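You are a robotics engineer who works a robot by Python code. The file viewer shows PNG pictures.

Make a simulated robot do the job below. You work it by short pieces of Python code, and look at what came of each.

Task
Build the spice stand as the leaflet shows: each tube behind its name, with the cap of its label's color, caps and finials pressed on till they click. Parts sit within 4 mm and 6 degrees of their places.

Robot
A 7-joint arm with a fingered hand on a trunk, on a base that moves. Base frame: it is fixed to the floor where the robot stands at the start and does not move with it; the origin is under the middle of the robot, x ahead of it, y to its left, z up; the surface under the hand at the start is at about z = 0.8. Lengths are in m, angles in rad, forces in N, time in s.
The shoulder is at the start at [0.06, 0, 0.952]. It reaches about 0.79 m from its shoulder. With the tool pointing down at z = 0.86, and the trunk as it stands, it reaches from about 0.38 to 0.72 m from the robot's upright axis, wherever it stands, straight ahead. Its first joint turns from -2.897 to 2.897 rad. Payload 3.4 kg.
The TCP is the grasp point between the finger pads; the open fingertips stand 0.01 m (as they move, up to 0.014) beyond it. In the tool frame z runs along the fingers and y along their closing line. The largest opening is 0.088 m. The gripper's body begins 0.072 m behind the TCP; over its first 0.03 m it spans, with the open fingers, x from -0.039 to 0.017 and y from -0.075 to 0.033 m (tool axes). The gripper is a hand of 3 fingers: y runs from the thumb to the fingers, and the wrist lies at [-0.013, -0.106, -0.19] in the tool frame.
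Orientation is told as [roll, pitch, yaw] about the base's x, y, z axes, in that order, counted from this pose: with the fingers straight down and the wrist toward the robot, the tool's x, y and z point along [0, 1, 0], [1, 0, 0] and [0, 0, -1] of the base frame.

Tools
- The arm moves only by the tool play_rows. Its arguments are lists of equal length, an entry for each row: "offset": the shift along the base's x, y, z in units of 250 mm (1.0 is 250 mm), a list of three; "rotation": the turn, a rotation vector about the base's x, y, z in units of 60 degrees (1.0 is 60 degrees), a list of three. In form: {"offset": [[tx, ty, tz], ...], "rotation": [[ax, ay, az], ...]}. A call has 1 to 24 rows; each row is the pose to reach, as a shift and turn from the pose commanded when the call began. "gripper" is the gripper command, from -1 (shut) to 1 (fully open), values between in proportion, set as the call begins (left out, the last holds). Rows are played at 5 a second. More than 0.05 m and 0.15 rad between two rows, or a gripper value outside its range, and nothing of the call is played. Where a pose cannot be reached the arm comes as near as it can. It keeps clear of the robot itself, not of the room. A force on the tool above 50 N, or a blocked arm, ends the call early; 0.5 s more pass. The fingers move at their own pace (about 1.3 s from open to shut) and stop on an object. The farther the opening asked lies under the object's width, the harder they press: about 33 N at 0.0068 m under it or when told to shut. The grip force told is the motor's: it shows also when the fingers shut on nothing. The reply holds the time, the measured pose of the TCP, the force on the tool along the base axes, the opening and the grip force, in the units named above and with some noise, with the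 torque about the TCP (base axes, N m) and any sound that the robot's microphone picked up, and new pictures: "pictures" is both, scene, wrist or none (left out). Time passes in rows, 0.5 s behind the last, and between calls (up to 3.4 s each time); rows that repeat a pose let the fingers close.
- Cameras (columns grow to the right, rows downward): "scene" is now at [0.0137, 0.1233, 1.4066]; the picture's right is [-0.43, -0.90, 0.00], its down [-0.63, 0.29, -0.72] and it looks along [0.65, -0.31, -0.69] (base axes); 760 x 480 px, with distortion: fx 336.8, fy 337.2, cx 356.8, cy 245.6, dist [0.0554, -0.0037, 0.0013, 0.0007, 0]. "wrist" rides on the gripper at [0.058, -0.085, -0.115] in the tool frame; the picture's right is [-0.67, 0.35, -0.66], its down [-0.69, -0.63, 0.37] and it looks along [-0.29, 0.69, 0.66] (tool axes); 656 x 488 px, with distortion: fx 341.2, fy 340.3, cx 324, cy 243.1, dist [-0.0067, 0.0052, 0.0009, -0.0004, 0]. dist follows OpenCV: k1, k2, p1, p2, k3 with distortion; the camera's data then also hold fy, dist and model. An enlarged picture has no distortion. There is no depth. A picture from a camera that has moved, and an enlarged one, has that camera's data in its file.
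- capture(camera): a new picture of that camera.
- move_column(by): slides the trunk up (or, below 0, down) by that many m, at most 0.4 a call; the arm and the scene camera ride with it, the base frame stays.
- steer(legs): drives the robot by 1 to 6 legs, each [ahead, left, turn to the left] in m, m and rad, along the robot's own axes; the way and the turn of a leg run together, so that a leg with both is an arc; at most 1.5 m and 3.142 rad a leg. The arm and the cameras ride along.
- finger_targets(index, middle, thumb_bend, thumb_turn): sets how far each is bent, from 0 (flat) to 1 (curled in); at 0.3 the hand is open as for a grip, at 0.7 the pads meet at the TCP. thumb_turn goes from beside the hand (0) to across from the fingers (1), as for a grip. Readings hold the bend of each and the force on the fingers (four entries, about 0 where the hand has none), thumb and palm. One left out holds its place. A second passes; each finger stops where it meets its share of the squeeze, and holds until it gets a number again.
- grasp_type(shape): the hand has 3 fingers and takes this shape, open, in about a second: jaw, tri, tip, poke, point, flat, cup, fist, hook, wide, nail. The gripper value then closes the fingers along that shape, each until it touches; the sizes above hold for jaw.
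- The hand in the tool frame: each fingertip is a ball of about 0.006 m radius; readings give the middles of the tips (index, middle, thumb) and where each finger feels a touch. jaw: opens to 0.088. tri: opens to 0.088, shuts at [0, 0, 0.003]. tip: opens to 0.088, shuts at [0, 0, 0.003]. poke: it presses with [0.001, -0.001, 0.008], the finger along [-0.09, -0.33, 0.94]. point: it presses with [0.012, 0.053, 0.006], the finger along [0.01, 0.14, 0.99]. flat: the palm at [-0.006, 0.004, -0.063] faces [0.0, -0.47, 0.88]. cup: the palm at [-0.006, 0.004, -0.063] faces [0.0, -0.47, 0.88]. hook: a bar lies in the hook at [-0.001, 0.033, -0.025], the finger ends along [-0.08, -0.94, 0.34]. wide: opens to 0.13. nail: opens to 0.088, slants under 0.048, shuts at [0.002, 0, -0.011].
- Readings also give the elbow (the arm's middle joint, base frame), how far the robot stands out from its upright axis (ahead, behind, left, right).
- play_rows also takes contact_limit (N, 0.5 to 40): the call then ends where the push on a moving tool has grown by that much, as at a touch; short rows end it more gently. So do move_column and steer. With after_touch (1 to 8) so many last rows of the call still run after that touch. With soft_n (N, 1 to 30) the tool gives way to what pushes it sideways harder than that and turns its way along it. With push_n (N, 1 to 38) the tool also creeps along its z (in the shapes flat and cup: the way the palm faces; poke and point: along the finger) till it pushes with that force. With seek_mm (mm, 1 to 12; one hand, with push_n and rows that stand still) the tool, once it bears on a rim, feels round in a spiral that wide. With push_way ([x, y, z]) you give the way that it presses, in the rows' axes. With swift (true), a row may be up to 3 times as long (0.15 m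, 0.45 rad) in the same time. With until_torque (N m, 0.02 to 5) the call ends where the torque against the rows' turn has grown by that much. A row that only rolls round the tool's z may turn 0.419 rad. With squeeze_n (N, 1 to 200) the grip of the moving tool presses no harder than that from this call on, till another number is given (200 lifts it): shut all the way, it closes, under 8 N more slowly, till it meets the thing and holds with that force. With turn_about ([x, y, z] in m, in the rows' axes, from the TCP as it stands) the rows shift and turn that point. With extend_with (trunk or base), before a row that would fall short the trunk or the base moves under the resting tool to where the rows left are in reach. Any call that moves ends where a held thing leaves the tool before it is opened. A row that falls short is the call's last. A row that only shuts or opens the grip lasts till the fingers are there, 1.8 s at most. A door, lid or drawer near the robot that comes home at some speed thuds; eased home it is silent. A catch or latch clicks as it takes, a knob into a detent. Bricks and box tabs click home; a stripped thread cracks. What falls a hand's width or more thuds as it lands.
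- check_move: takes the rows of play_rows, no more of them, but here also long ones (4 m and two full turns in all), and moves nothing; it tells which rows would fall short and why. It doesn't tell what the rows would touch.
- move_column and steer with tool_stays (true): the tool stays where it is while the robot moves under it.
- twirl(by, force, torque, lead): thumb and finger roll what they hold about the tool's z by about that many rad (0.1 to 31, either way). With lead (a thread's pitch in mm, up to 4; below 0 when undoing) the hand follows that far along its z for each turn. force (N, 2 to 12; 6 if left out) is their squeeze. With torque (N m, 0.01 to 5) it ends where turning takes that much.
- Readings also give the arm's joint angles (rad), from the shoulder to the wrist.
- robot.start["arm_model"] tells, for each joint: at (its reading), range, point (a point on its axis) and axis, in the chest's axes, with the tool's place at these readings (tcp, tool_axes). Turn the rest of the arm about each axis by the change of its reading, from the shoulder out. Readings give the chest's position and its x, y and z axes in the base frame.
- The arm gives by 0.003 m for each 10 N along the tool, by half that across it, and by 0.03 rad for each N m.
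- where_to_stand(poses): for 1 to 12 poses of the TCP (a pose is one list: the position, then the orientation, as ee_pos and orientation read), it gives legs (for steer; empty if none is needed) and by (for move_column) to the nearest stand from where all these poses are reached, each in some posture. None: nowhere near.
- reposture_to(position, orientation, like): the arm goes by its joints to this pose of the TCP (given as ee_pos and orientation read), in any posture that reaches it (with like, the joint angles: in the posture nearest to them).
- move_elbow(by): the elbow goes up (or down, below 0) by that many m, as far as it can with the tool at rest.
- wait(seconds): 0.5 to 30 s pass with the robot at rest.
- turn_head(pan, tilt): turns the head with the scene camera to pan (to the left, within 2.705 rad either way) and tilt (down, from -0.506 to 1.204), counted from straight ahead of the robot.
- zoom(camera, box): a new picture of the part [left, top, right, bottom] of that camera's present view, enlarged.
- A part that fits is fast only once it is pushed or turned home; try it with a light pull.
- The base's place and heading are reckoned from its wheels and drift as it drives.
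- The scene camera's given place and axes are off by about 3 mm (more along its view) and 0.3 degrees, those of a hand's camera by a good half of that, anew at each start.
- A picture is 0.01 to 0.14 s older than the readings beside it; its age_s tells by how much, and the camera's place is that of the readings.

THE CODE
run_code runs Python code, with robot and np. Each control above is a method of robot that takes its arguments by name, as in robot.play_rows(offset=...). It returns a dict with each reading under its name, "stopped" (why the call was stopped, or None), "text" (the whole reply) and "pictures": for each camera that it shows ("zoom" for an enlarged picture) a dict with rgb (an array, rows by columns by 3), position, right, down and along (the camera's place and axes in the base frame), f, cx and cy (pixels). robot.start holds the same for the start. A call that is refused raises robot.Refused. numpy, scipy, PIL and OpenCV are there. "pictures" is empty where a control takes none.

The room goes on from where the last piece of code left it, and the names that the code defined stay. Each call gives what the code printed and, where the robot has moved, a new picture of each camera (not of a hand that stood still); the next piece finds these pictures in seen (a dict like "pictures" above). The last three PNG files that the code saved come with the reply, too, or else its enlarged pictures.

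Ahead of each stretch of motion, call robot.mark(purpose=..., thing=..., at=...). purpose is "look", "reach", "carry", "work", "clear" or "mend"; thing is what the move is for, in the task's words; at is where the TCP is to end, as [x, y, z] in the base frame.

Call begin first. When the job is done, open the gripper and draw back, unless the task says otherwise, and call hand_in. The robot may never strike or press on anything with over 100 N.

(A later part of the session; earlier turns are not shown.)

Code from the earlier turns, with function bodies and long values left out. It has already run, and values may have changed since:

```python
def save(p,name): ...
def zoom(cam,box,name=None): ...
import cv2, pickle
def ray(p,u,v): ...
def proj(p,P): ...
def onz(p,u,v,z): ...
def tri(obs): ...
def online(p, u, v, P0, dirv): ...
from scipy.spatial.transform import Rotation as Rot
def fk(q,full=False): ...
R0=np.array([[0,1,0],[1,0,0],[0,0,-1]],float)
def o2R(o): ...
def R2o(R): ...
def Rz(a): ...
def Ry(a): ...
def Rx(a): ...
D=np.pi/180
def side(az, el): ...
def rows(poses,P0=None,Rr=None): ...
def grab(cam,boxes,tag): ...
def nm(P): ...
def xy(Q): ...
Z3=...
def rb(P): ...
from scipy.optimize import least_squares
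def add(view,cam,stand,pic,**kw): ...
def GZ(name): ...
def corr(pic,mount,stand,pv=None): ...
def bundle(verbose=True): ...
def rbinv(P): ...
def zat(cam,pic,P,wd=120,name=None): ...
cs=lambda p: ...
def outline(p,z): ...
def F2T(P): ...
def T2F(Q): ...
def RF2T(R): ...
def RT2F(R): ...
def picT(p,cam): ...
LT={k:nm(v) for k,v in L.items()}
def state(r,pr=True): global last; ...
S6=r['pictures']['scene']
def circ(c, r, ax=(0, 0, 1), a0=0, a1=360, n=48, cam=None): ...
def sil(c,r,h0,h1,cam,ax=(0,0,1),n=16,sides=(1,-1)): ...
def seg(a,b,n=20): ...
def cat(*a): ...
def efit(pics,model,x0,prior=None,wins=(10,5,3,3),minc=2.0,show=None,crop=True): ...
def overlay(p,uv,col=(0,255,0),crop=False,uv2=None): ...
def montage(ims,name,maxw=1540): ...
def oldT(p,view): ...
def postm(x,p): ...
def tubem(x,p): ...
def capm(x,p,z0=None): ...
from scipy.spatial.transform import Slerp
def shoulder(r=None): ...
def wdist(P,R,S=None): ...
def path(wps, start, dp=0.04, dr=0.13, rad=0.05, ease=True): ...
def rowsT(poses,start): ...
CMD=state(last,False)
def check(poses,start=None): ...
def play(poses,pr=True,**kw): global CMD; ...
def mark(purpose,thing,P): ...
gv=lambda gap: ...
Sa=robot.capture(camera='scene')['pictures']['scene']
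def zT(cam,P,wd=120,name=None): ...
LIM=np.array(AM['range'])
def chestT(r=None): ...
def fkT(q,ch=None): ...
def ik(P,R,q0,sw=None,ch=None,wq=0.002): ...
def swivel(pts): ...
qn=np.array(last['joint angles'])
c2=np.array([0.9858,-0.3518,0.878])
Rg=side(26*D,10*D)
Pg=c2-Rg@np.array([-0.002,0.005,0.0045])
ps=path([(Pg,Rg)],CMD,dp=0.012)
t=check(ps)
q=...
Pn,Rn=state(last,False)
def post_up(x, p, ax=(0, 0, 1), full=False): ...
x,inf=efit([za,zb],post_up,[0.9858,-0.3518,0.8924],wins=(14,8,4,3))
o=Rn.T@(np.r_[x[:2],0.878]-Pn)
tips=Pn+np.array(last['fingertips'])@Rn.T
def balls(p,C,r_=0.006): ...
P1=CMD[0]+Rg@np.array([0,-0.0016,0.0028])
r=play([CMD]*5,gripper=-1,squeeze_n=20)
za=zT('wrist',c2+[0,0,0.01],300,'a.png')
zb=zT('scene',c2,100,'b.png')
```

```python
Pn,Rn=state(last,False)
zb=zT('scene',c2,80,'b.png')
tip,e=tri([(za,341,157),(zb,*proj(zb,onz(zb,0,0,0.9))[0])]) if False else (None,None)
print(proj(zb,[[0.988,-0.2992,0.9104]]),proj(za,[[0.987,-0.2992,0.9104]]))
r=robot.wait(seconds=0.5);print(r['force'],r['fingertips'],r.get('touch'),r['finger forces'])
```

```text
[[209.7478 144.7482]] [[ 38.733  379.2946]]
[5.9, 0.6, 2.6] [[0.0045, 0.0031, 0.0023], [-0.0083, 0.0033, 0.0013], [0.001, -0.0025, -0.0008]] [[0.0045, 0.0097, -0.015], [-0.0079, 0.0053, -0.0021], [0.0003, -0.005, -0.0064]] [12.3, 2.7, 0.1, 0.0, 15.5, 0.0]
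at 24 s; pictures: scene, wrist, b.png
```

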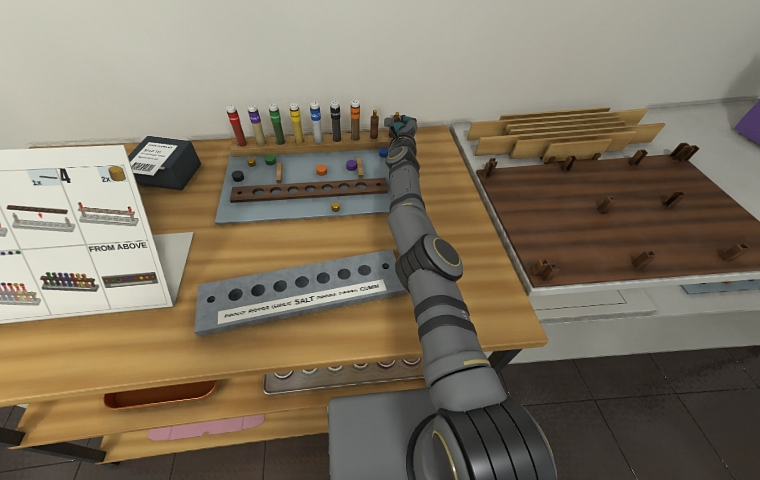

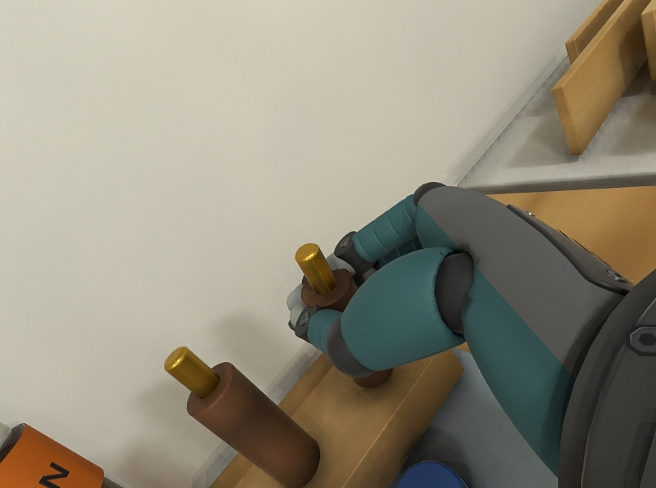

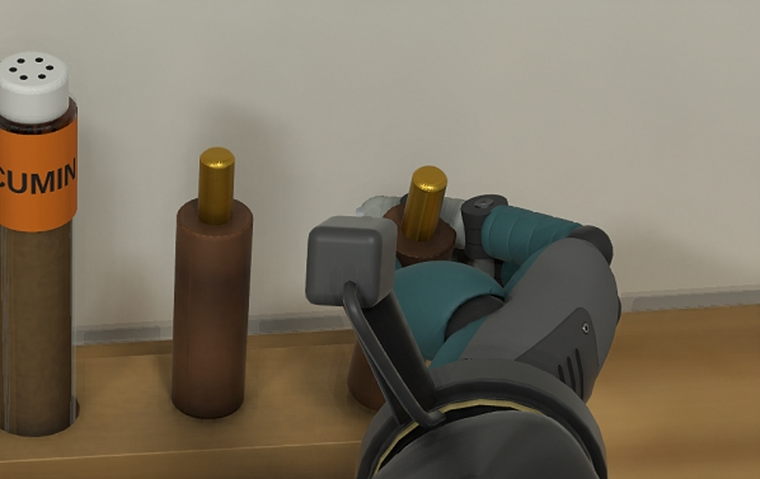

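```python
Sb=robot.capture(camera='scene')['pictures']['scene']
def shift(A,B,box):
    l,t,rr,b=box;f=lambda p:cv2.cvtColor(p['rgb'],cv2.COLOR_RGB2GRAY).astype(np.float32)
    a=f(A)[t:b,l:rr];bb=f(B)
    Wm=np.array([[1,0,l],[0,1,t]],np.float32)
    cc,Wm=cv2.findTransformECC(a,bb,Wm,cv2.MOTION_TRANSLATION,(3,100,1e-6),None,3);return Wm[:,2]-[l,t],round(cc,3)
for nme,box in dict(tubesL=[222,100,300,150],tubesR=[305,98,365,145],railL=[225,180,300,208],matcorner=[210,205,250,230],caps=[230,155,335,182],stand=[195,270,330,335],box=[135,135,202,190],leaflet=[60,160,150,300],dish=[470,108,660,165],white=[520,190,700,290]).items():
    print(nme,shift(Sa,Sb,box),shift(S6,Sb,box))
```

```text
tubesL (array([0.4106, 0.3319]), 0.995) (array([0.4186, 0.296 ]), 0.995)
tubesR (array([0.5322, 0.6616]), 0.992) (array([0.6997, 0.6816]), 0.992)
railL (array([-0.3168,  0.5257]), 0.992) (array([-0.3075,  0.6333]), 0.993)
matcorner (array([-0.5245,  0.3858]), 0.986) (array([-0.585 ,  0.5449]), 0.982)
caps (array([-0.0452,  0.4091]), 0.993) (array([-0.0009,  0.4873]), 0.992)
stand (array([0.0188, 0.2354]), 0.997) (array([0.0747, 0.6584]), 0.996)
box (array([-0.0542,  0.1002]), 0.999) (array([-0.1851,  0.1056]), 0.999)
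leaflet (array([-0.0844,  0.2467]), 0.996) (array([-0.2681,  0.6086]), 0.995)
dish (array([0.1277, 0.0883]), 0.998) (array([-1.0407,  0.5389]), 0.588)
white (array([0.1851, 0.2233]), 0.998) (array([0.3527, 1.2377]), 0.329)
at 24 s; pictures: none, as the robot has not moved
```

```python
za=zT('wrist',c2+[-0.01,0,-0.01],260,'a.png')
za2=zT('wrist',c2+[-0.0,0,-0.045],110,'c.png')
def pin(x,p):
    ax=np.array([x[3],x[4],1.]);ax/=np.linalg.norm(ax);c=np.array(x[:3]);cam=p['position']
    return cat(sil(c,0.0049,0.004,0.017,cam,ax,n=8),circ(c,0.0049,ax,-70,70,8,cam),circ(c+ax*0.0185,0.0045,ax,120,240,8,cam),circ(c,0.0106,ax,60,130,5,cam),circ(c,0.0106,ax,230,300,5,cam))
Wf=picT(robot.capture(camera='wrist')['pictures']['wrist'],'wrist')
tip,e=tri([(Wf,307.5,252),(zb,429.5,176)]);bs,e2=tri([(Wf,326,287),(zb,420,235)]);print(tip,e,bs,e2)
ax=(tip-bs)/np.linalg.norm(tip-bs)
x,inf=efit([za,zb],pin,[*bs,ax[0]/ax[2],ax[1]/ax[2]],wins=(10,6,4,3),show='b.png');print(x,inf)
ax=np.array([x[3],x[4],1.]);ax/=np.linalg.norm(ax);print('tilt',np.arccos(ax[2])/D,'body bottom',x[:3]-0.06*ax,'in tool',Rn.T@(x[:3]-0.012*ax-Pn))
```

```text
[ 0.97   -0.3594  0.9074] [0.3824 0.3824] [ 0.9793 -0.36    0.8842] [0.3479 0.3479]
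[ 0.9739 -0.3583  0.89   -0.7632  0.1503] {'n': 79, 'of': 84, 'inl': 0.63, 'med': 0.62}
tilt 37.8794642843309 body bottom [ 1.0101 -0.3654  0.8427] in tool [-0.0016  0.011  -0.0068]
at 24 s; pictures: a.png, c.png, b.png
```

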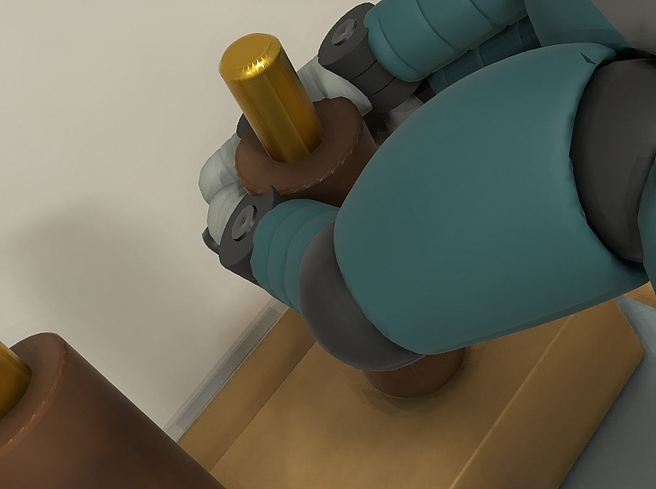

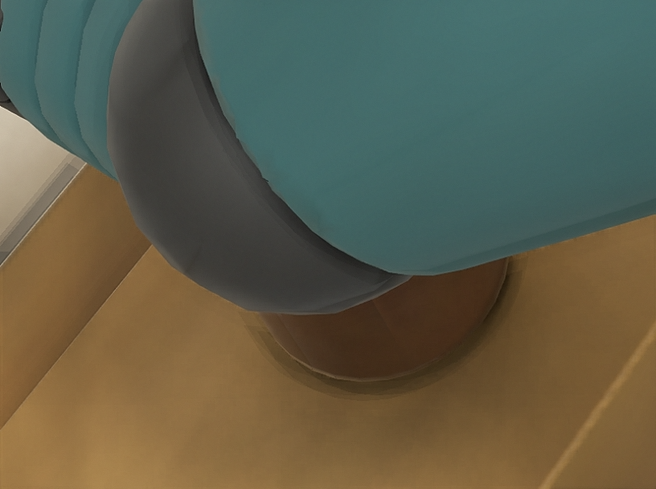

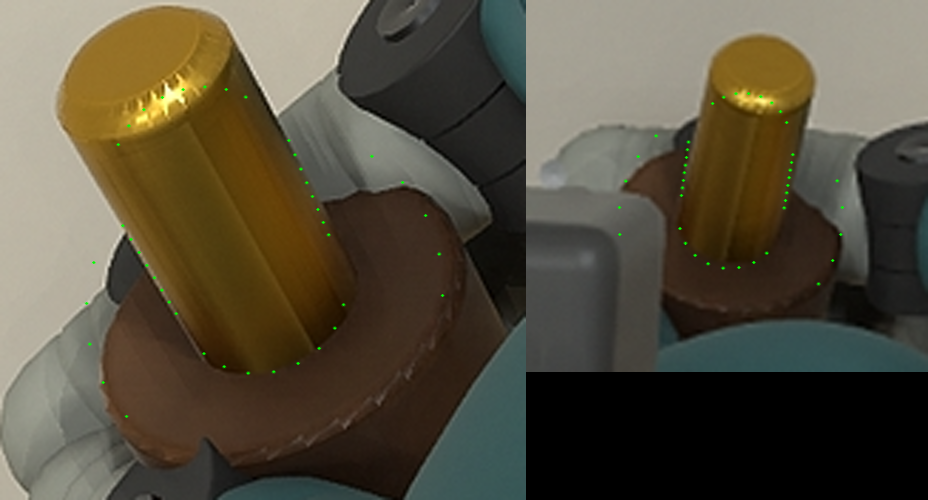

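```python
mark('mend','post',CMD[0])
r=play([CMD]*3,gripper=gv(0.05))
za=zT('wrist',c2+[0,0,0.01],300,'a.png');zb=zT('scene',c2,100,'b.png')
```

```text
t 26.5 TCP [ 0.9812 -0.3471  0.8812] rpy [ 79.8  -0.  -63.8] F [-0.4, -0.1, 0.3] M [-0.03, 0.03, -0.01] gap 0.0488 grip 0.0 stopped None
  q [-0.126, 1.557, -0.97, 0.33, 1.977, -0.054, 0.485] elbow [ 0.455 -0.317  0.936] chest [ 0.1326 -0.3214  0.9527] hd -0.13
   {'mean force': [1.54, 0.08, 0.2], "joints allow a turn about the tool's z of": [0.0, -0.175]}
  off cmd mm [-0.5 -0.7  0.9] deg [-0.08  0.17  0.25]
at 27 s; pictures: scene, wrist, a.png, b.png
```

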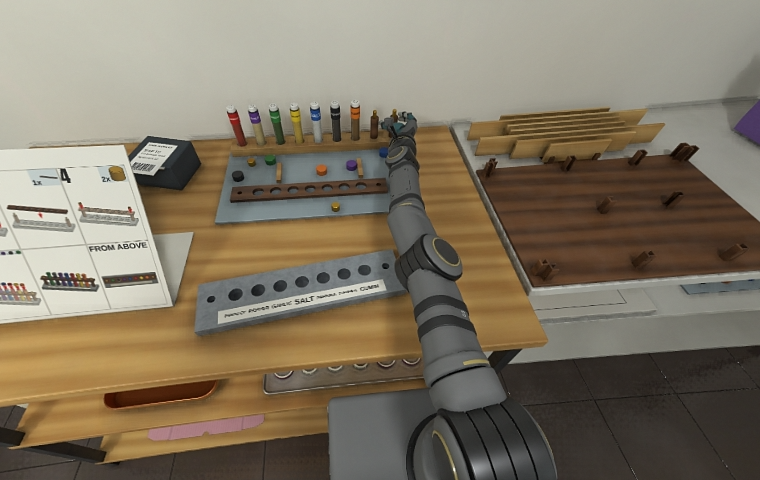

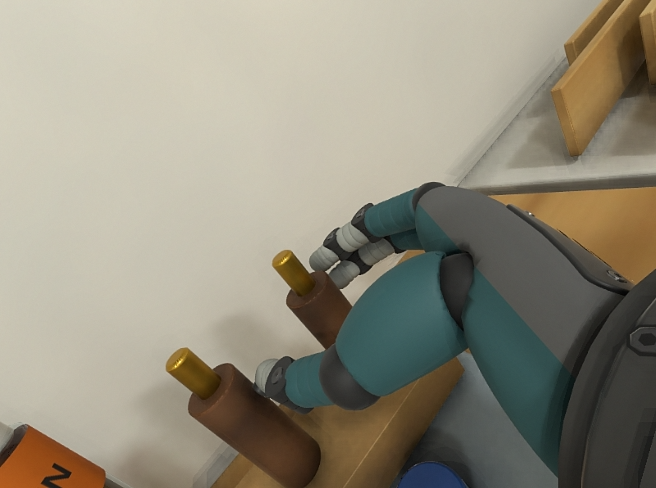

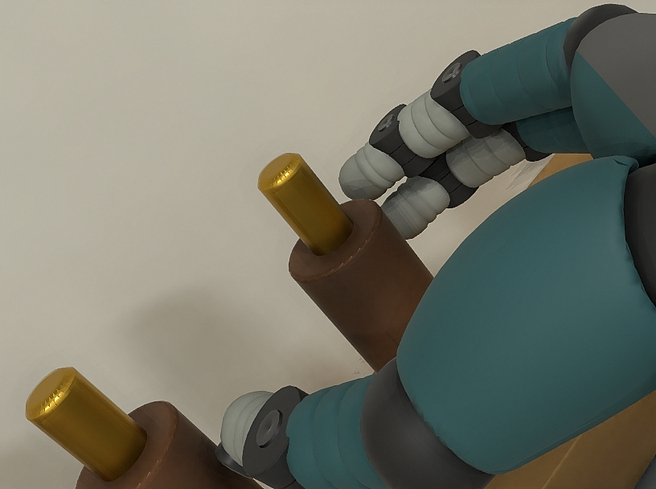

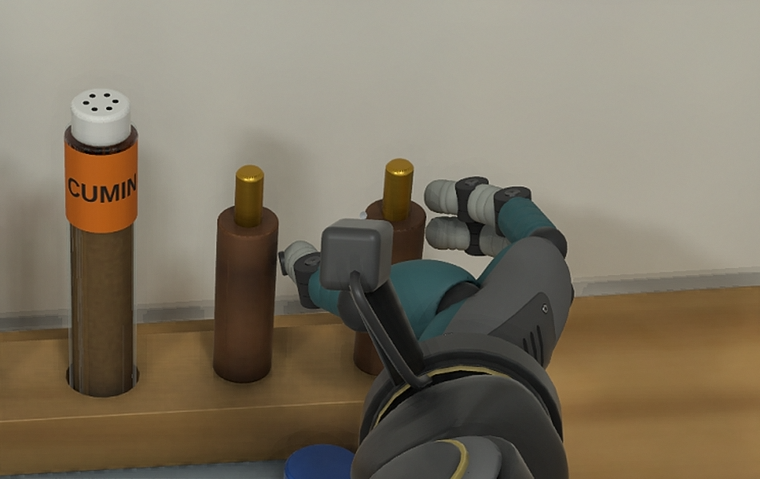

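```python
mark('clear','post',CMD[0]+[0,0,0.05])
r=robot.move_column(by=0.05);CMD=state(r)
def down(yaw=0,pitch=0,roll=0): return Rz(yaw*D)@Ry(-pitch*D)@Rx(roll*D)@R0
def simrows(ps,q=None,pr=True,ch=None):
    q=np.array(last['joint angles']) if q is None else q;ch=ch or chestT();out=[]
    for p_,R_ in ps:
        def f(x):
            a,b,_=fkT(x,ch);return np.r_[a-p_,0.2*Rot.from_matrix(b@R_.T).as_rotvec(),0.003*(x-q)]
        s_=least_squares(f,np.clip(q,LIM[:,0]+1e-4,LIM[:,1]-1e-4),bounds=(LIM[:,0],LIM[:,1]));q=s_.x;pts=fkT(q,ch)[2];out.append(q)
        if pr: print(p_.round(3),q.round(2),'elb',pts[3].round(3),'sw',round(swivel(pts)/D),'err',np.abs(s_.fun[:6]).max().round(4))
    return out
def simjoint(q1,n=12):
    q0=np.array(last['joint angles'])
    for t in np.linspace(0,1,n):
        p_,R_,pts=fkT(q0+t*(q1-q0));print(p_.round(3),(R2o(R_)/D).round(),'elb',pts[3].round(3),'wr',pts[5].round(3))
Pd=np.array([0.738,-0.135,0.86]);Rd=down(10)
ps=path([(np.array([0.90,-0.34,0.96]),side(20*D,35*D)),(np.array([0.78,-0.2,0.94]),down(5,10,10)),(Pd,Rd)],CMD);simrows(ps)
q1,e=ik(Pd,Rd,np.array([0,0.8,0,1.2,0,1,0.]),0);print(q1,e);simjoint(q1)
```

```text
t 27.8 TCP [ 0.9816 -0.3464  0.9302] rpy [ 79.8  -0.1 -63.8] F [-0.3, -0.5, -0.1] M [-0.02, -0.01, -0.01] gap 0.0488 grip 0.2 stopped None
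  q [-0.115, 1.546, -0.902, 0.321, 1.946, -0.063, 0.447] elbow [ 0.455 -0.319  0.987] chest [ 0.1338 -0.3219  0.9998] hd -0.13
[ 0.97  -0.346  0.935] [-0.34  1.53 -1.3   0.67  2.33  0.11  0.41] elb [ 0.451 -0.267  1.001] sw 75 err 0.0003
[ 0.946 -0.344  0.943] [-0.47  1.38 -1.22  0.92  1.9   0.18  0.62] elb [ 0.439 -0.234  1.036] sw 67 err 0.0002
[ 0.928 -0.341  0.949] [-0.57  1.41 -1.4   1.    1.59  0.35  0.99] elb [ 0.43  -0.212  1.036] sw 77 err 0.0001
[ 0.912 -0.336  0.953] [-0.62  1.42 -1.51  1.03  1.44  0.5   1.13] elb [ 0.424 -0.201  1.037] sw 83 err 0.0
[ 0.896 -0.328  0.956] [-0.69  1.34 -1.44  1.17  1.58  0.47  0.78] elb [ 0.413 -0.188  1.055] sw 76 err 0.0001
[ 0.881 -0.316  0.956] [-0.74  1.29 -1.42  1.27  1.72  0.48  0.46] elb [ 0.403 -0.178  1.067] sw 73 err 0.0001
[ 0.867 -0.302  0.955] [-0.79  1.26 -1.42  1.35  1.84  0.52  0.21] elb [ 0.394 -0.168  1.074] sw 72 err 0.0
[ 0.857 -0.289  0.953] [-0.83  1.25 -1.43  1.4   1.91  0.58  0.02] elb [ 0.388 -0.163  1.078] sw 72 err 0.0
[ 0.846 -0.277  0.951] [-0.85  1.24 -1.45  1.44  1.96  0.64 -0.14] elb [ 0.383 -0.158  1.081] sw 72 err 0.0
[ 0.835 -0.264  0.949] [-0.88  1.23 -1.46  1.46  1.97  0.7  -0.27] elb [ 0.378 -0.155  1.084] sw 72 err 0.0
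[ 0.824 -0.252  0.947] [-0.9   1.22 -1.47  1.48  1.97  0.76 -0.38] elb [ 0.374 -0.151  1.086] sw 72 err 0.0
[ 0.814 -0.239  0.946] [-0.92  1.21 -1.49  1.49  1.95  0.82 -0.48] elb [ 0.37  -0.148  1.088] sw 72 err 0.0
[ 0.8   -0.223  0.942] [-0.96  1.21 -1.5   1.51  1.93  0.88 -0.57] elb [ 0.363 -0.142  1.09 ] sw 72 err 0.0
[ 0.787 -0.206  0.935] [-1.    1.21 -1.51  1.52  1.91  0.92 -0.66] elb [ 0.356 -0.136  1.09 ] sw 72 err 0.0
[ 0.775 -0.191  0.924] [-1.02  1.22 -1.51  1.52  1.89  0.96 -0.74] elb [ 0.352 -0.131  1.088] sw 73 err 0.0
[ 0.765 -0.176  0.911] [-1.06  1.25 -1.52  1.5   1.82  0.98 -0.71] elb [ 0.347 -0.124  1.08 ] sw 75 err 0.0
[ 0.752 -0.157  0.887] [-1.1   1.3  -1.52  1.49  1.75  0.98 -0.65] elb [ 0.339 -0.114  1.068] sw 77 err 0.0
[ 0.742 -0.142  0.869] [-1.14  1.34 -1.52  1.48  1.72  0.98 -0.61] elb [ 0.332 -0.107  1.058] sw 78 err 0.0
[ 0.738 -0.135  0.86 ] [-1.15  1.36 -1.51  1.47  1.7   0.98 -0.59] elb [ 0.33  -0.104  1.053] sw 79 err 0.0
[-0.3427  0.6589  0.0003  1.4675 -0.2671  0.3877  0.381 ] 1.6219504061397802e-07
[ 0.983 -0.348  0.931] [ 80.  -0. -64.] elb [ 0.457 -0.32   0.985] wr [ 0.767 -0.336  0.952]
[ 0.981 -0.353  0.938] [ 74.  -4. -63.] elb [ 0.457 -0.312  1.004] wr [ 0.766 -0.342  0.969]
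[ 0.976 -0.352  0.938] [ 68.  -7. -60.] elb [ 0.455 -0.305  1.023] wr [ 0.763 -0.344  0.983]
[ 0.967 -0.343  0.931] [ 61.  -9. -57.] elb [ 0.452 -0.298  1.042] wr [ 0.758 -0.341  0.994]
[ 0.954 -0.328  0.921] [ 54. -10. -52.] elb [ 0.448 -0.291  1.061] wr [ 0.752 -0.333  1.002]
[ 0.936 -0.306  0.907] [ 46. -10. -45.] elb [ 0.442 -0.285  1.08 ] wr [ 0.744 -0.319  1.009]
[ 0.913 -0.279  0.894] [ 38.  -9. -38.] elb [ 0.434 -0.279  1.099] wr [ 0.734 -0.301  1.015]
[ 0.885 -0.249  0.881] [ 31.  -8. -30.] elb [ 0.424 -0.273  1.118] wr [ 0.721 -0.279  1.021]
[ 0.852 -0.217  0.87 ] [ 23.  -6. -21.] elb [ 0.413 -0.269  1.136] wr [ 0.706 -0.253  1.027]
[ 0.816 -0.186  0.863] [ 15.  -4. -11.] elb [ 0.4   -0.265  1.153] wr [ 0.686 -0.225  1.034]
[ 0.777 -0.159  0.86 ] [ 8. -2. -1.] elb [ 0.386 -0.262  1.169] wr [ 0.663 -0.196  1.042]
[ 0.738 -0.135  0.86 ] [ 0.  0. 10.] elb [ 0.37  -0.26   1.185] wr [ 0.636 -0.166  1.05 ]
at 28 s; pictures: scene, wrist
```

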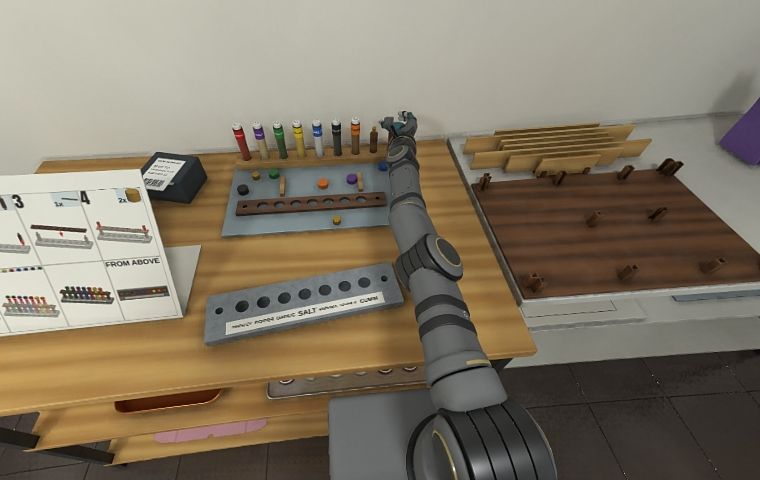

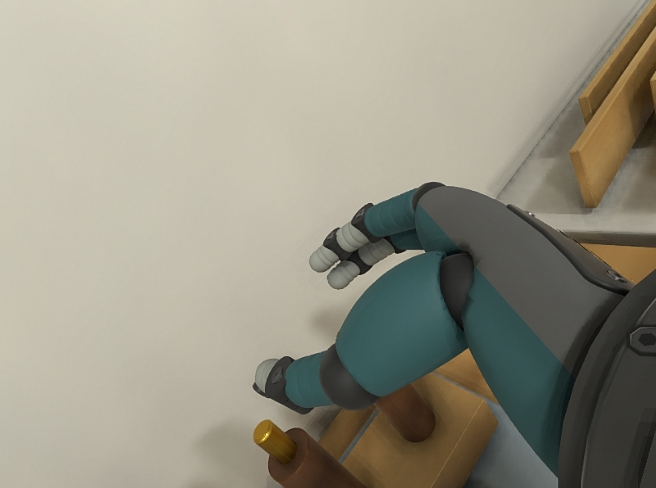

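```python
for sw,z_ in ((-40,0.90),(-30,0.93)):
    Pd=np.array([0.738,-0.135,z_]);q1,e=ik(Pd,Rd,np.array([0,0.8,0.5,1.4,-0.8,0.6,0.5]),sw*D);print(sw,q1.round(2),e);simjoint(q1)
ch=chestT();q=q1
simrows(path([(np.array([0.738,-0.135,0.815]),Rd),(np.array([0.618,-0.135,0.815]),Rd)],(Pd,Rd),rad=0.001),q1);
```

```text
-40 [ 0.31  0.84  1.01  1.43 -1.22  0.77  0.86] 1.0882191632693408e-07
[ 0.983 -0.348  0.931] [ 80.  -0. -64.] elb [ 0.457 -0.32   0.985] wr [ 0.767 -0.336  0.952]
[ 0.977 -0.378  0.909] [ 73.   0. -63.] elb [ 0.457 -0.326  0.997] wr [ 0.763 -0.367  0.952]
[ 0.964 -0.391  0.879] [ 66.   2. -61.] elb [ 0.457 -0.331  1.011] wr [ 0.758 -0.387  0.949]
[ 0.946 -0.386  0.846] [ 58.   5. -57.] elb [ 0.455 -0.336  1.025] wr [ 0.752 -0.394  0.944]
[ 0.923 -0.364  0.817] [ 51.   9. -52.] elb [ 0.453 -0.34   1.04 ] wr [ 0.746 -0.39   0.941]
[ 0.894 -0.33   0.796] [ 44.  12. -45.] elb [ 0.45  -0.344  1.056] wr [ 0.74  -0.375  0.942]
[ 0.862 -0.289  0.786] [ 38.  15. -37.] elb [ 0.446 -0.348  1.072] wr [ 0.733 -0.35   0.95 ]
[ 0.829 -0.248  0.788] [ 32.  16. -28.] elb [ 0.44  -0.351  1.089] wr [ 0.725 -0.319  0.965]
[ 0.797 -0.211  0.801] [ 26.  16. -18.] elb [ 0.432 -0.353  1.107] wr [ 0.712 -0.283  0.988]
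[ 0.77  -0.181  0.823] [19. 13. -9.] elb [ 0.423 -0.356  1.125] wr [ 0.695 -0.244  1.018]
[ 0.75  -0.157  0.856] [10.  7.  1.] elb [ 0.412 -0.357  1.142] wr [ 0.67  -0.204  1.053]
[ 0.738 -0.135  0.9  ] [ 0.  0. 10.] elb [ 0.4   -0.358  1.16 ] wr [ 0.636 -0.166  1.09 ]
-30 [ 0.22  0.71  0.84  1.39 -0.96  0.73  0.72] 5.886551996240739e-08
[ 0.983 -0.348  0.931] [ 80.  -0. -64.] elb [ 0.457 -0.32   0.985] wr [ 0.767 -0.336  0.952]
[ 0.979 -0.373  0.923] [ 74.  -1. -63.] elb [ 0.457 -0.324  1.001] wr [ 0.764 -0.363  0.961]
[ 0.969 -0.383  0.906] [ 68.   0. -61.] elb [ 0.456 -0.327  1.018] wr [ 0.76  -0.38   0.967]
[ 0.956 -0.378  0.886] [ 61.   2. -57.] elb [ 0.455 -0.331  1.035] wr [ 0.755 -0.386  0.97 ]
[ 0.937 -0.358  0.866] [ 54.   4. -51.] elb [ 0.451 -0.333  1.053] wr [ 0.75  -0.382  0.975]
[ 0.914 -0.327  0.852] [ 48.   7. -45.] elb [ 0.447 -0.336  1.071] wr [ 0.744 -0.369  0.982]
[ 0.886 -0.289  0.845] [ 41.   9. -37.] elb [ 0.441 -0.337  1.09 ] wr [ 0.738 -0.347  0.994]
[ 0.854 -0.249  0.846] [ 35.  10. -28.] elb [ 0.433 -0.339  1.109] wr [ 0.729 -0.318  1.011]
[ 0.82  -0.212  0.856] [ 28.  10. -19.] elb [ 0.423 -0.339  1.128] wr [ 0.715 -0.283  1.033]
[ 0.788 -0.181  0.873] [20.  8. -9.] elb [ 0.411 -0.339  1.147] wr [ 0.696 -0.245  1.06 ]
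[ 0.76  -0.156  0.898] [11.  5.  1.] elb [ 0.398 -0.339  1.165] wr [ 0.67  -0.206  1.089]
[ 0.738 -0.135  0.93 ] [ 0.  0. 10.] elb [ 0.383 -0.338  1.183] wr [ 0.636 -0.166  1.12 ]
[ 0.738 -0.135  0.912] [ 0.2   0.73  0.81  1.42 -0.99  0.69  0.76] elb [ 0.386 -0.337  1.179] sw -29 err 0.0
[ 0.738 -0.135  0.875] [ 0.17  0.76  0.74  1.46 -1.06  0.61  0.84] elb [ 0.394 -0.333  1.17 ] sw -28 err 0.0
[ 0.738 -0.135  0.839] [ 0.13  0.81  0.67  1.48 -1.14  0.54  0.93] elb [ 0.403 -0.328  1.16 ] sw -27 err 0.0
[ 0.725 -0.135  0.815] [ 0.09  0.8   0.61  1.55 -1.22  0.47  1.06] elb [ 0.402 -0.322  1.161] sw -24 err 0.0
[ 0.689 -0.135  0.815] [ 0.07  0.68  0.56  1.74 -1.31  0.41  1.23] elb [ 0.381 -0.318  1.184] sw -20 err 0.0001
[ 0.653 -0.135  0.815] [ 0.05  0.57  0.54  1.9  -1.41  0.37  1.42] elb [ 0.36  -0.313  1.204] sw -16 err 0.0001
[ 0.629 -0.135  0.815] [ 0.03  0.5   0.53  2.   -1.49  0.36  1.55] elb [ 0.345 -0.31   1.215] sw -14 err 0.0
[ 0.618 -0.135  0.815] [ 0.02  0.47  0.53  2.05 -1.52  0.35  1.61] elb [ 0.339 -0.308  1.219] sw -13 err 0.0
at 28 s; pictures: none, as the robot has not moved
```

```python
ch0=(np.array([0.1325,-0.3217,0.9519]),chestT()[1]);q00=np.array([0.459,-0.12,-0.119,1.649,0.367,1.079,-0.665]);p0,R0_,_=fkT(q00,ch0)
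Rg0=side(26*D,10*D);pre0=np.array([0.9374,-0.3709,0.8885])
o=simrows(path([(pre0+[-0.10,-0.01,0.04],side(26*D,16*D)),(pre0,Rg0)],(p0,R0_),dp=0.015,dr=0.05),q00,pr=False,ch=ch0);print(o[-1].round(2),'real [-0.452, 1.881, -1.929, 1.033, 2.864, 0.407, 0.623]')
for wp in ([(np.array([0.90,-0.39,0.98]),side(5*D,35*D))],[(np.array([0.92,-0.37,0.96]),side(10*D,25*D))],[(np.array([0.92,-0.32,0.96]),side(35*D,35*D))]):
    ps=path(wp+[(np.array([0.78,-0.22,0.95]),down(5,10,10)),(np.array([0.738,-0.135,0.86]),Rd)],CMD,dp=0.02,dr=0.06);o=simrows(ps,pr=False)
    print([(round(swivel(fkT(q)[2])/D),round(q[4],1),round(q[5],2)) for q in o[::3]])
```

```text
[-0.47  1.85 -1.87  1.03  2.86  0.39  0.56] real [-0.452, 1.881, -1.929, 1.033, 2.864, 0.407, 0.623]
[(74, np.float64(2.2), np.float64(0.04)), (36, np.float64(2.0), np.float64(-0.12)), (18, np.float64(2.1), np.float64(-0.37)), (11, np.float64(2.2), np.float64(-0.63)), (12, np.float64(2.1), np.float64(-0.48)), (12, np.float64(2.0), np.float64(-0.35)), (11, np.float64(2.0), np.float64(-0.24)), (9, np.float64(1.9), np.float64(-0.16)), (4, np.float64(1.9), np.float64(-0.13)), (-4, np.float64(2.0), np.float64(-0.15)), (-14, np.float64(2.1), np.float64(-0.21)), (-21, np.float64(2.2), np.float64(-0.27)), (-26, np.float64(2.2), np.float64(-0.35)), (-29, np.float64(2.2), np.float64(-0.44)), (-27, np.float64(2.1), np.float64(-0.52)), (-27, np.float64(2.1), np.float64(-0.57))]
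[(76, np.float64(2.3), np.float64(0.04)), (44, np.float64(2.0), np.float64(-0.1)), (25, np.float64(2.1), np.float64(-0.38)), (31, np.float64(2.0), np.float64(-0.19)), (44, np.float64(2.0), np.float64(0.05)), (52, np.float64(2.1), np.float64(0.24)), (54, np.float64(2.1), np.float64(0.37)), (54, np.float64(2.1), np.float64(0.47)), (54, np.float64(2.0), np.float64(0.57)), (54, np.float64(1.9), np.float64(0.66)), (54, np.float64(1.8), np.float64(0.73)), (55, np.float64(1.7), np.float64(0.79)), (57, np.float64(1.6), np.float64(0.82)), (61, np.float64(1.5), np.float64(0.81)), (63, np.float64(1.5), np.float64(0.81))]
[(79, np.float64(2.4), np.float64(0.08)), (77, np.float64(2.2), np.float64(0.31)), (78, np.float64(1.9), np.float64(0.49)), (78, np.float64(1.9), np.float64(0.61)), (77, np.float64(2.0), np.float64(0.69)), (77, np.float64(2.1), np.float64(0.78)), (78, np.float64(2.1), np.float64(0.87)), (78, np.float64(2.0), np.float64(0.95)), (79, np.float64(2.0), np.float64(1.02)), (81, np.float64(2.0), np.float64(1.08)), (83, np.float64(1.9), np.float64(1.1)), (86, np.float64(1.9), np.float64(1.08)), (88, np.float64(1.8), np.float64(1.07))]
at 28 s; pictures: none, as the robot has not moved
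```

```python
def simjoint2(q0,q1,n=11):
    for t in np.linspace(0,1,n):
        p_,R_,pts=fkT(q0+t*(q1-q0));print('  ',p_.round(3),(R2o(R_)/D).round(),'elb',pts[3].round(3))
for Pm,Rm in ((np.array([0.92,-0.36,0.975]),side(12*D,28*D)),(np.array([0.90,-0.37,0.99]),side(10*D,33*D))):
    psA=path([(Pm,Rm)],CMD);o=simrows(path([(Pm,Rm)],CMD,dp=0.01,dr=0.03),pr=False);print(len(psA),o[-1].round(2),swivel(fkT(o[-1])[2])/D)
    Pd=np.array([0.738,-0.135,0.90]);q1,e=ik(Pd,down(10),np.array([0,0.8,0.5,1.4,-0.8,0.6,0.5]),-32*D);print(q1.round(2));simjoint2(o[-1],q1)
```

```text
5 [-0.23  0.96 -0.34  0.97  2.08 -0.41 -0.37] 15.907572175581763
[ 0.23  0.76  0.85  1.43 -1.07  0.69  0.81]
   [ 0.92  -0.36   0.975] [ 62.  -0. -78.] elb [ 0.424 -0.281  1.122]
   [ 0.925 -0.325  0.968] [ 61.  -3. -68.] elb [ 0.423 -0.288  1.125]
   [ 0.922 -0.28   0.957] [ 59.  -5. -56.] elb [ 0.421 -0.295  1.129]
   [ 0.908 -0.233  0.943] [ 55.  -5. -44.] elb [ 0.419 -0.302  1.134]
   [ 0.884 -0.187  0.927] [ 50.  -4. -32.] elb [ 0.417 -0.308  1.139]
   [ 0.851 -0.15   0.911] [ 45.  -2. -20.] elb [ 0.414 -0.314  1.144]
   [ 0.815 -0.124  0.897] [ 38.   0. -10.] elb [ 0.411 -0.32   1.149]
   [ 0.781 -0.111  0.886] [30.  2. -2.] elb [ 0.407 -0.326  1.155]
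   [ 0.755 -0.111  0.88 ] [21.  4.  4.] elb [ 0.402 -0.332  1.16 ]
   [ 0.74  -0.121  0.884] [11.  3.  8.] elb [ 0.397 -0.337  1.166]
   [ 0.738 -0.135  0.9  ] [ 0.  0. 10.] elb [ 0.392 -0.342  1.172]
6 [-0.17  0.86 -0.22  1.03  2.12 -0.51 -0.55] 9.519360328625835
[ 0.23  0.76  0.85  1.43 -1.07  0.69  0.81]
   [ 0.9  -0.37  0.99] [ 57.  -0. -80.] elb [ 0.412 -0.293  1.144]
   [ 0.912 -0.334  0.993] [ 58.  -5. -70.] elb [ 0.411 -0.298  1.146]
   [ 0.915 -0.286  0.989] [ 58.  -8. -57.] elb [ 0.41  -0.303  1.148]
   [ 0.905 -0.234  0.979] [ 55.  -9. -45.] elb [ 0.409 -0.308  1.15 ]
   [ 0.884 -0.184  0.964] [ 51.  -9. -32.] elb [ 0.408 -0.313  1.153]
   [ 0.853 -0.143  0.945] [ 46.  -7. -19.] elb [ 0.406 -0.318  1.156]
   [ 0.817 -0.115  0.925] [39. -4. -9.] elb [ 0.404 -0.323  1.158]
   [ 0.782 -0.102  0.907] [31. -1. -0.] elb [ 0.401 -0.328  1.162]
   [ 0.755 -0.104  0.894] [21.  1.  6.] elb [ 0.398 -0.333  1.165]
   [ 0.74  -0.117  0.891] [11.  2.  9.] elb [ 0.395 -0.338  1.169]
   [ 0.738 -0.135  0.9  ] [ 0.  0. 10.] elb [ 0.392 -0.342  1.172]
at 28 s; pictures: none, as the robot has not moved
```

```python
Pm,Rm=np.array([0.915,-0.36,0.978]),side(12*D,29*D)
Pd=np.array([0.738,-0.13,0.885]);Rd=down(10)
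mark('reach','parts tray',[0.738,-0.13,0.816])
r=play(path([(Pm,Rm)],CMD),gripper=-1)
q1,e=ik(Pd,Rd,np.array([0,0.8,0.5,1.4,-0.8,0.6,0.5]),-35*D);print(q1.round(2));simjoint2(np.array(last['joint angles']),q1)
```

```text
t 29.3 TCP [ 0.9168 -0.3599  0.9792] rpy [ 61.2   0.3 -77.9] F [0.0, 0.0, -1.2] M [0.03, 0.0, 0.02] gap 0.0143 grip 0.1 stopped None
  q [-0.599, 1.442, -1.56, 0.988, 1.244, 0.471, 1.485] elbow [ 0.427 -0.207  1.036] chest [ 0.1337 -0.3216  1.004 ] hd -0.13
   {"joints allow a turn about the tool's z of": [0.524, -0.175]}
  off cmd mm [1.8 0.1 1.2] deg [ 0.33 -0.18  0.1 ]
[ 0.24  0.82  0.89  1.44 -1.18  0.69  0.88]
   [ 0.917 -0.36   0.979] [ 61.   0. -78.] elb [ 0.427 -0.205  1.037]
   [ 0.887 -0.417  0.897] [ 48.   2. -82.] elb [ 0.435 -0.225  1.045]
   [ 0.848 -0.441  0.822] [ 34.   4. -82.] elb [ 0.44  -0.243  1.053]
   [ 0.808 -0.435  0.76 ] [ 22.   7. -78.] elb [ 0.442 -0.259  1.062]
   [ 0.773 -0.407  0.717] [ 13.  12. -72.] elb [ 0.443 -0.275  1.073]
   [ 0.746 -0.364  0.697] [  7.  17. -62.] elb [ 0.442 -0.289  1.085]
   [ 0.729 -0.315  0.697] [  4.  20. -50.] elb [ 0.438 -0.302  1.099]
   [ 0.723 -0.264  0.718] [  4.  21. -35.] elb [ 0.433 -0.314  1.114]
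   [ 0.724 -0.216  0.757] [  5.  18. -19.] elb [ 0.424 -0.325  1.131]
   [ 0.731 -0.171  0.813] [ 4. 10. -4.] elb [ 0.414 -0.336  1.148]
   [ 0.738 -0.13   0.885] [ 0.  0. 10.] elb [ 0.4   -0.345  1.165]
at 29 s; pictures: scene, wrist
```

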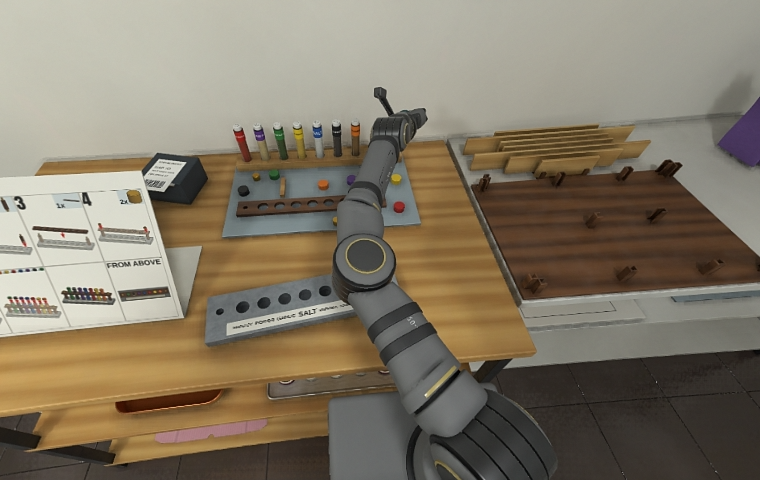

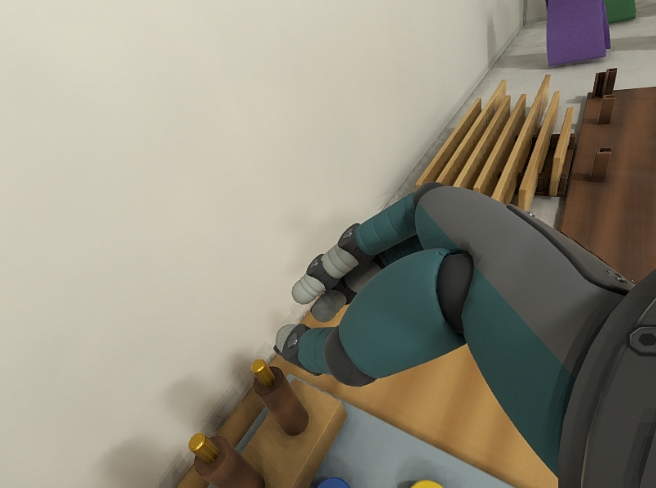

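```python
qc=np.array(last['joint angles'])
Pa=np.array([0.84,-0.27,0.98]);Ra=Slerp([0,1],Rot.from_matrix([Rm,Rd]))(0.45).as_matrix()
for swa,swb in ((25,-30),(15,-30)):
    qa,e=ik(Pa,Ra,np.array([-0.4,0.9,-0.6,1.2,0.5,0.3,0.9]),swa*D);qb,e2=ik(Pd,Rd,np.array([0,0.8,0.5,1.4,-0.8,0.6,0.5]),swb*D)
    print(qa.round(2),qb.round(2),e,e2);simjoint2(qc,qa,6);simjoint2(qa,qb,6)
```

```text
[-0.58  0.69 -0.7   1.41  0.69  0.18  0.44] [ 0.18  0.78  0.78  1.44 -1.08  0.64  0.85] 3.097834570181934e-07 9.683314692356922e-08
   [ 0.917 -0.36   0.979] [ 61.   0. -78.] elb [ 0.427 -0.205  1.037]
   [ 0.903 -0.38   0.983] [ 56.  -2. -76.] elb [ 0.422 -0.209  1.07 ]
   [ 0.889 -0.381  0.979] [ 51.  -4. -71.] elb [ 0.413 -0.214  1.101]
   [ 0.874 -0.361  0.972] [ 45.  -6. -63.] elb [ 0.4   -0.221  1.132]
   [ 0.859 -0.323  0.971] [ 39.  -9. -52.] elb [ 0.383 -0.229  1.161]
   [ 0.84 -0.27  0.98] [ 34. -12. -39.] elb [ 0.362 -0.238  1.188]
   [ 0.84 -0.27  0.98] [ 34. -12. -39.] elb [ 0.362 -0.238  1.188]
   [ 0.807 -0.23   0.899] [ 23.  -4. -27.] elb [ 0.376 -0.254  1.181]
   [ 0.77  -0.195  0.849] [ 15.   3. -16.] elb [ 0.386 -0.272  1.176]
   [ 0.741 -0.166  0.832] [ 9.  7. -6.] elb [ 0.393 -0.291  1.173]
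   [ 0.73  -0.144  0.844] [5. 6. 3.] elb [ 0.396 -0.312  1.172]
   [ 0.738 -0.13   0.885] [ 0.  0. 10.] elb [ 0.395 -0.334  1.173]
[-0.41  0.63 -0.45  1.41 -0.06  0.15  1.06] [ 0.18  0.78  0.78  1.44 -1.08  0.64  0.85] 3.623247831705574e-07 9.683314692356922e-08
   [ 0.917 -0.36   0.979] [ 61.   0. -78.] elb [ 0.427 -0.205  1.037]
   [ 0.898 -0.405  0.971] [ 55.  -2. -79.] elb [ 0.425 -0.217  1.071]
   [ 0.88  -0.415  0.956] [ 49.  -3. -76.] elb [ 0.418 -0.229  1.105]
   [ 0.866 -0.391  0.947] [ 42.  -5. -67.] elb [ 0.405 -0.241  1.137]
   [ 0.855 -0.341  0.953] [ 38.  -7. -55.] elb [ 0.387 -0.253  1.168]
   [ 0.84 -0.27  0.98] [ 34. -12. -39.] elb [ 0.363 -0.264  1.197]
   [ 0.84 -0.27  0.98] [ 34. -12. -39.] elb [ 0.363 -0.264  1.197]
   [ 0.814 -0.233  0.918] [ 23.  -7. -28.] elb [ 0.374 -0.275  1.19 ]
   [ 0.786 -0.2    0.878] [ 15.  -2. -17.] elb [ 0.383 -0.287  1.184]
   [ 0.761 -0.171  0.86 ] [ 9.  1. -7.] elb [ 0.389 -0.301  1.179]
   [ 0.745 -0.147  0.862] [4. 2. 2.] elb [ 0.393 -0.317  1.175]
   [ 0.738 -0.13   0.885] [ 0.  0. 10.] elb [ 0.395 -0.334  1.173]
at 29 s; pictures: none, as the robot has not moved
```

```python
def repo(P,R,q):
    global CMD
    r=robot.reposture_to(position=T2F(P).tolist(),orientation=R2o(RT2F(R)).tolist(),like=[float(v) for v in q]);state(r);CMD=(np.array(P),R);print('  sw',round(swivel(fkT(np.array(r['joint angles']))[2])/D));return r
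Pd=np.array([0.738,-0.13,0.905]);qb,e2=ik(Pd,Rd,qb,-32*D)
r=repo(Pa,Ra,qa)
if np.abs(np.array(r['joint angles'])-qa).max()<0.5: r=repo(Pd,Rd,qb)
print(r['fingertips'])
```

```text
t 31.7 TCP [ 0.8407 -0.2695  0.9792] rpy [ 33.7 -12.5 -38.7] F [0.0, 0.5, 0.1] M [-0.01, -0.02, -0.03] gap 0.0 grip 19.5 stopped None
  q [-0.414, 0.63, -0.445, 1.403, -0.072, 0.155, 1.068] elbow [ 0.363 -0.268  1.195] chest [ 0.1328 -0.3211  1.0036] hd -0.13
  sw 15
t 34.0 TCP [ 0.7386 -0.1297  0.9045] rpy [-0.2  0.2 10. ] F [0.3, 0.7, -0.7] M [0.0, 0.02, -0.02] gap 0.0 grip 20.0 stopped None
  q [0.222, 0.78, 0.864, 1.408, -1.082, 0.712, 0.81] elbow [ 0.391 -0.338  1.174] chest [ 0.1328 -0.3212  1.0038] hd -0.13
  sw -33
[[0.0063, 0.001, 0.0034], [-0.0074, -0.0003, 0.0023], [0.0002, -0.0022, 0.0016]]
at 34 s; pictures: scene, wrist
```

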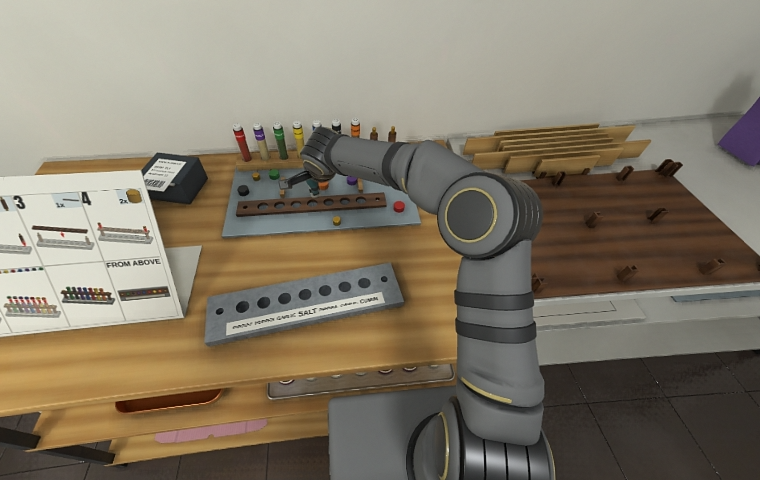

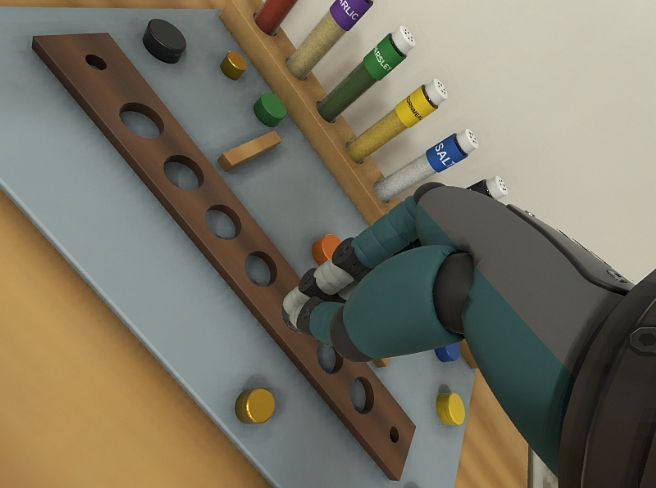

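```python
def cap_(cam): return picT(robot.capture(camera=cam)['pictures'][cam],cam)
Sf=cap_('scene')
zl=zT('scene',[0.75,0.0,0.81],120,'a.png');zr=zT('scene',[0.75,-0.28,0.81],120,'b.png')
for z_,uv in ((oldT(Z3[2],'S3'),(20,455)),(oldT(Z3[3],'S3'),(718,430))): print(onz(z_,*uv,0.8055))
# localise on the stand's holes
HB=['b_L']+[f'b_{i}' for i in range(1,8)]+['b_R']
def standm(x,p):
    c0=LT['b_4'];o=[]
    for k in HB: o.append(circ(c0+Rz(x[2])@(LT[k]-c0)+[x[0],x[1],x[3]],0.0076 if k in('b_L','b_R') else 0.0136,n=24))
    return cat(*o)
zs=[zT('scene',LT['b_2'],120),zT('scene',LT['b_6'],120)]
print(efit(zs,standm,[0,0,0,0],prior=[1,1,1,0.0001],wins=(14,8,4,3)))
def railm(x,p):
    c0=np.array([0,0,0.]);o=[];R_=Rz(x[2])
    for y_,r_ in [(0.1746,0.0058),(-0.1746,0.0058)]+[(0.04317*i,0.0138) for i in range(-3,4)]: o.append(circ(np.array([x[0],x[1],x[3]])+R_@[0,y_,0],r_,n=24))
    return cat(*o)
print(efit([zl,zr],railm,[0.803,-0.115,-0.008,0.8168],prior=[1,1,1,0.0001],wins=(14,8,4,3)))
Wf=cap_('wrist');print(efit([Wf],railm,[0.803,-0.115,-0.008,0.8168],wins=(6,4,3),show='c.png'))
```

```text
[0.7188 0.109  0.8055]
[ 0.717  -0.3915  0.8055]
(array([ 0.0006, -0.0002, -0.0006, -0.0004]), {'n': 263, 'of': 432, 'inl': 1.0, 'med': 0.01})
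(array([ 0.8015, -0.1148, -0.0123,  0.8162]), {'n': 231, 'of': 432, 'inl': 0.97, 'med': 0.24})
(array([ 0.7991, -0.1139, -0.0133,  0.8153]), {'n': 207, 'of': 216, 'inl': 0.93, 'med': 0.16})
at 34 s; pictures: a.png, b.png, c.png
```

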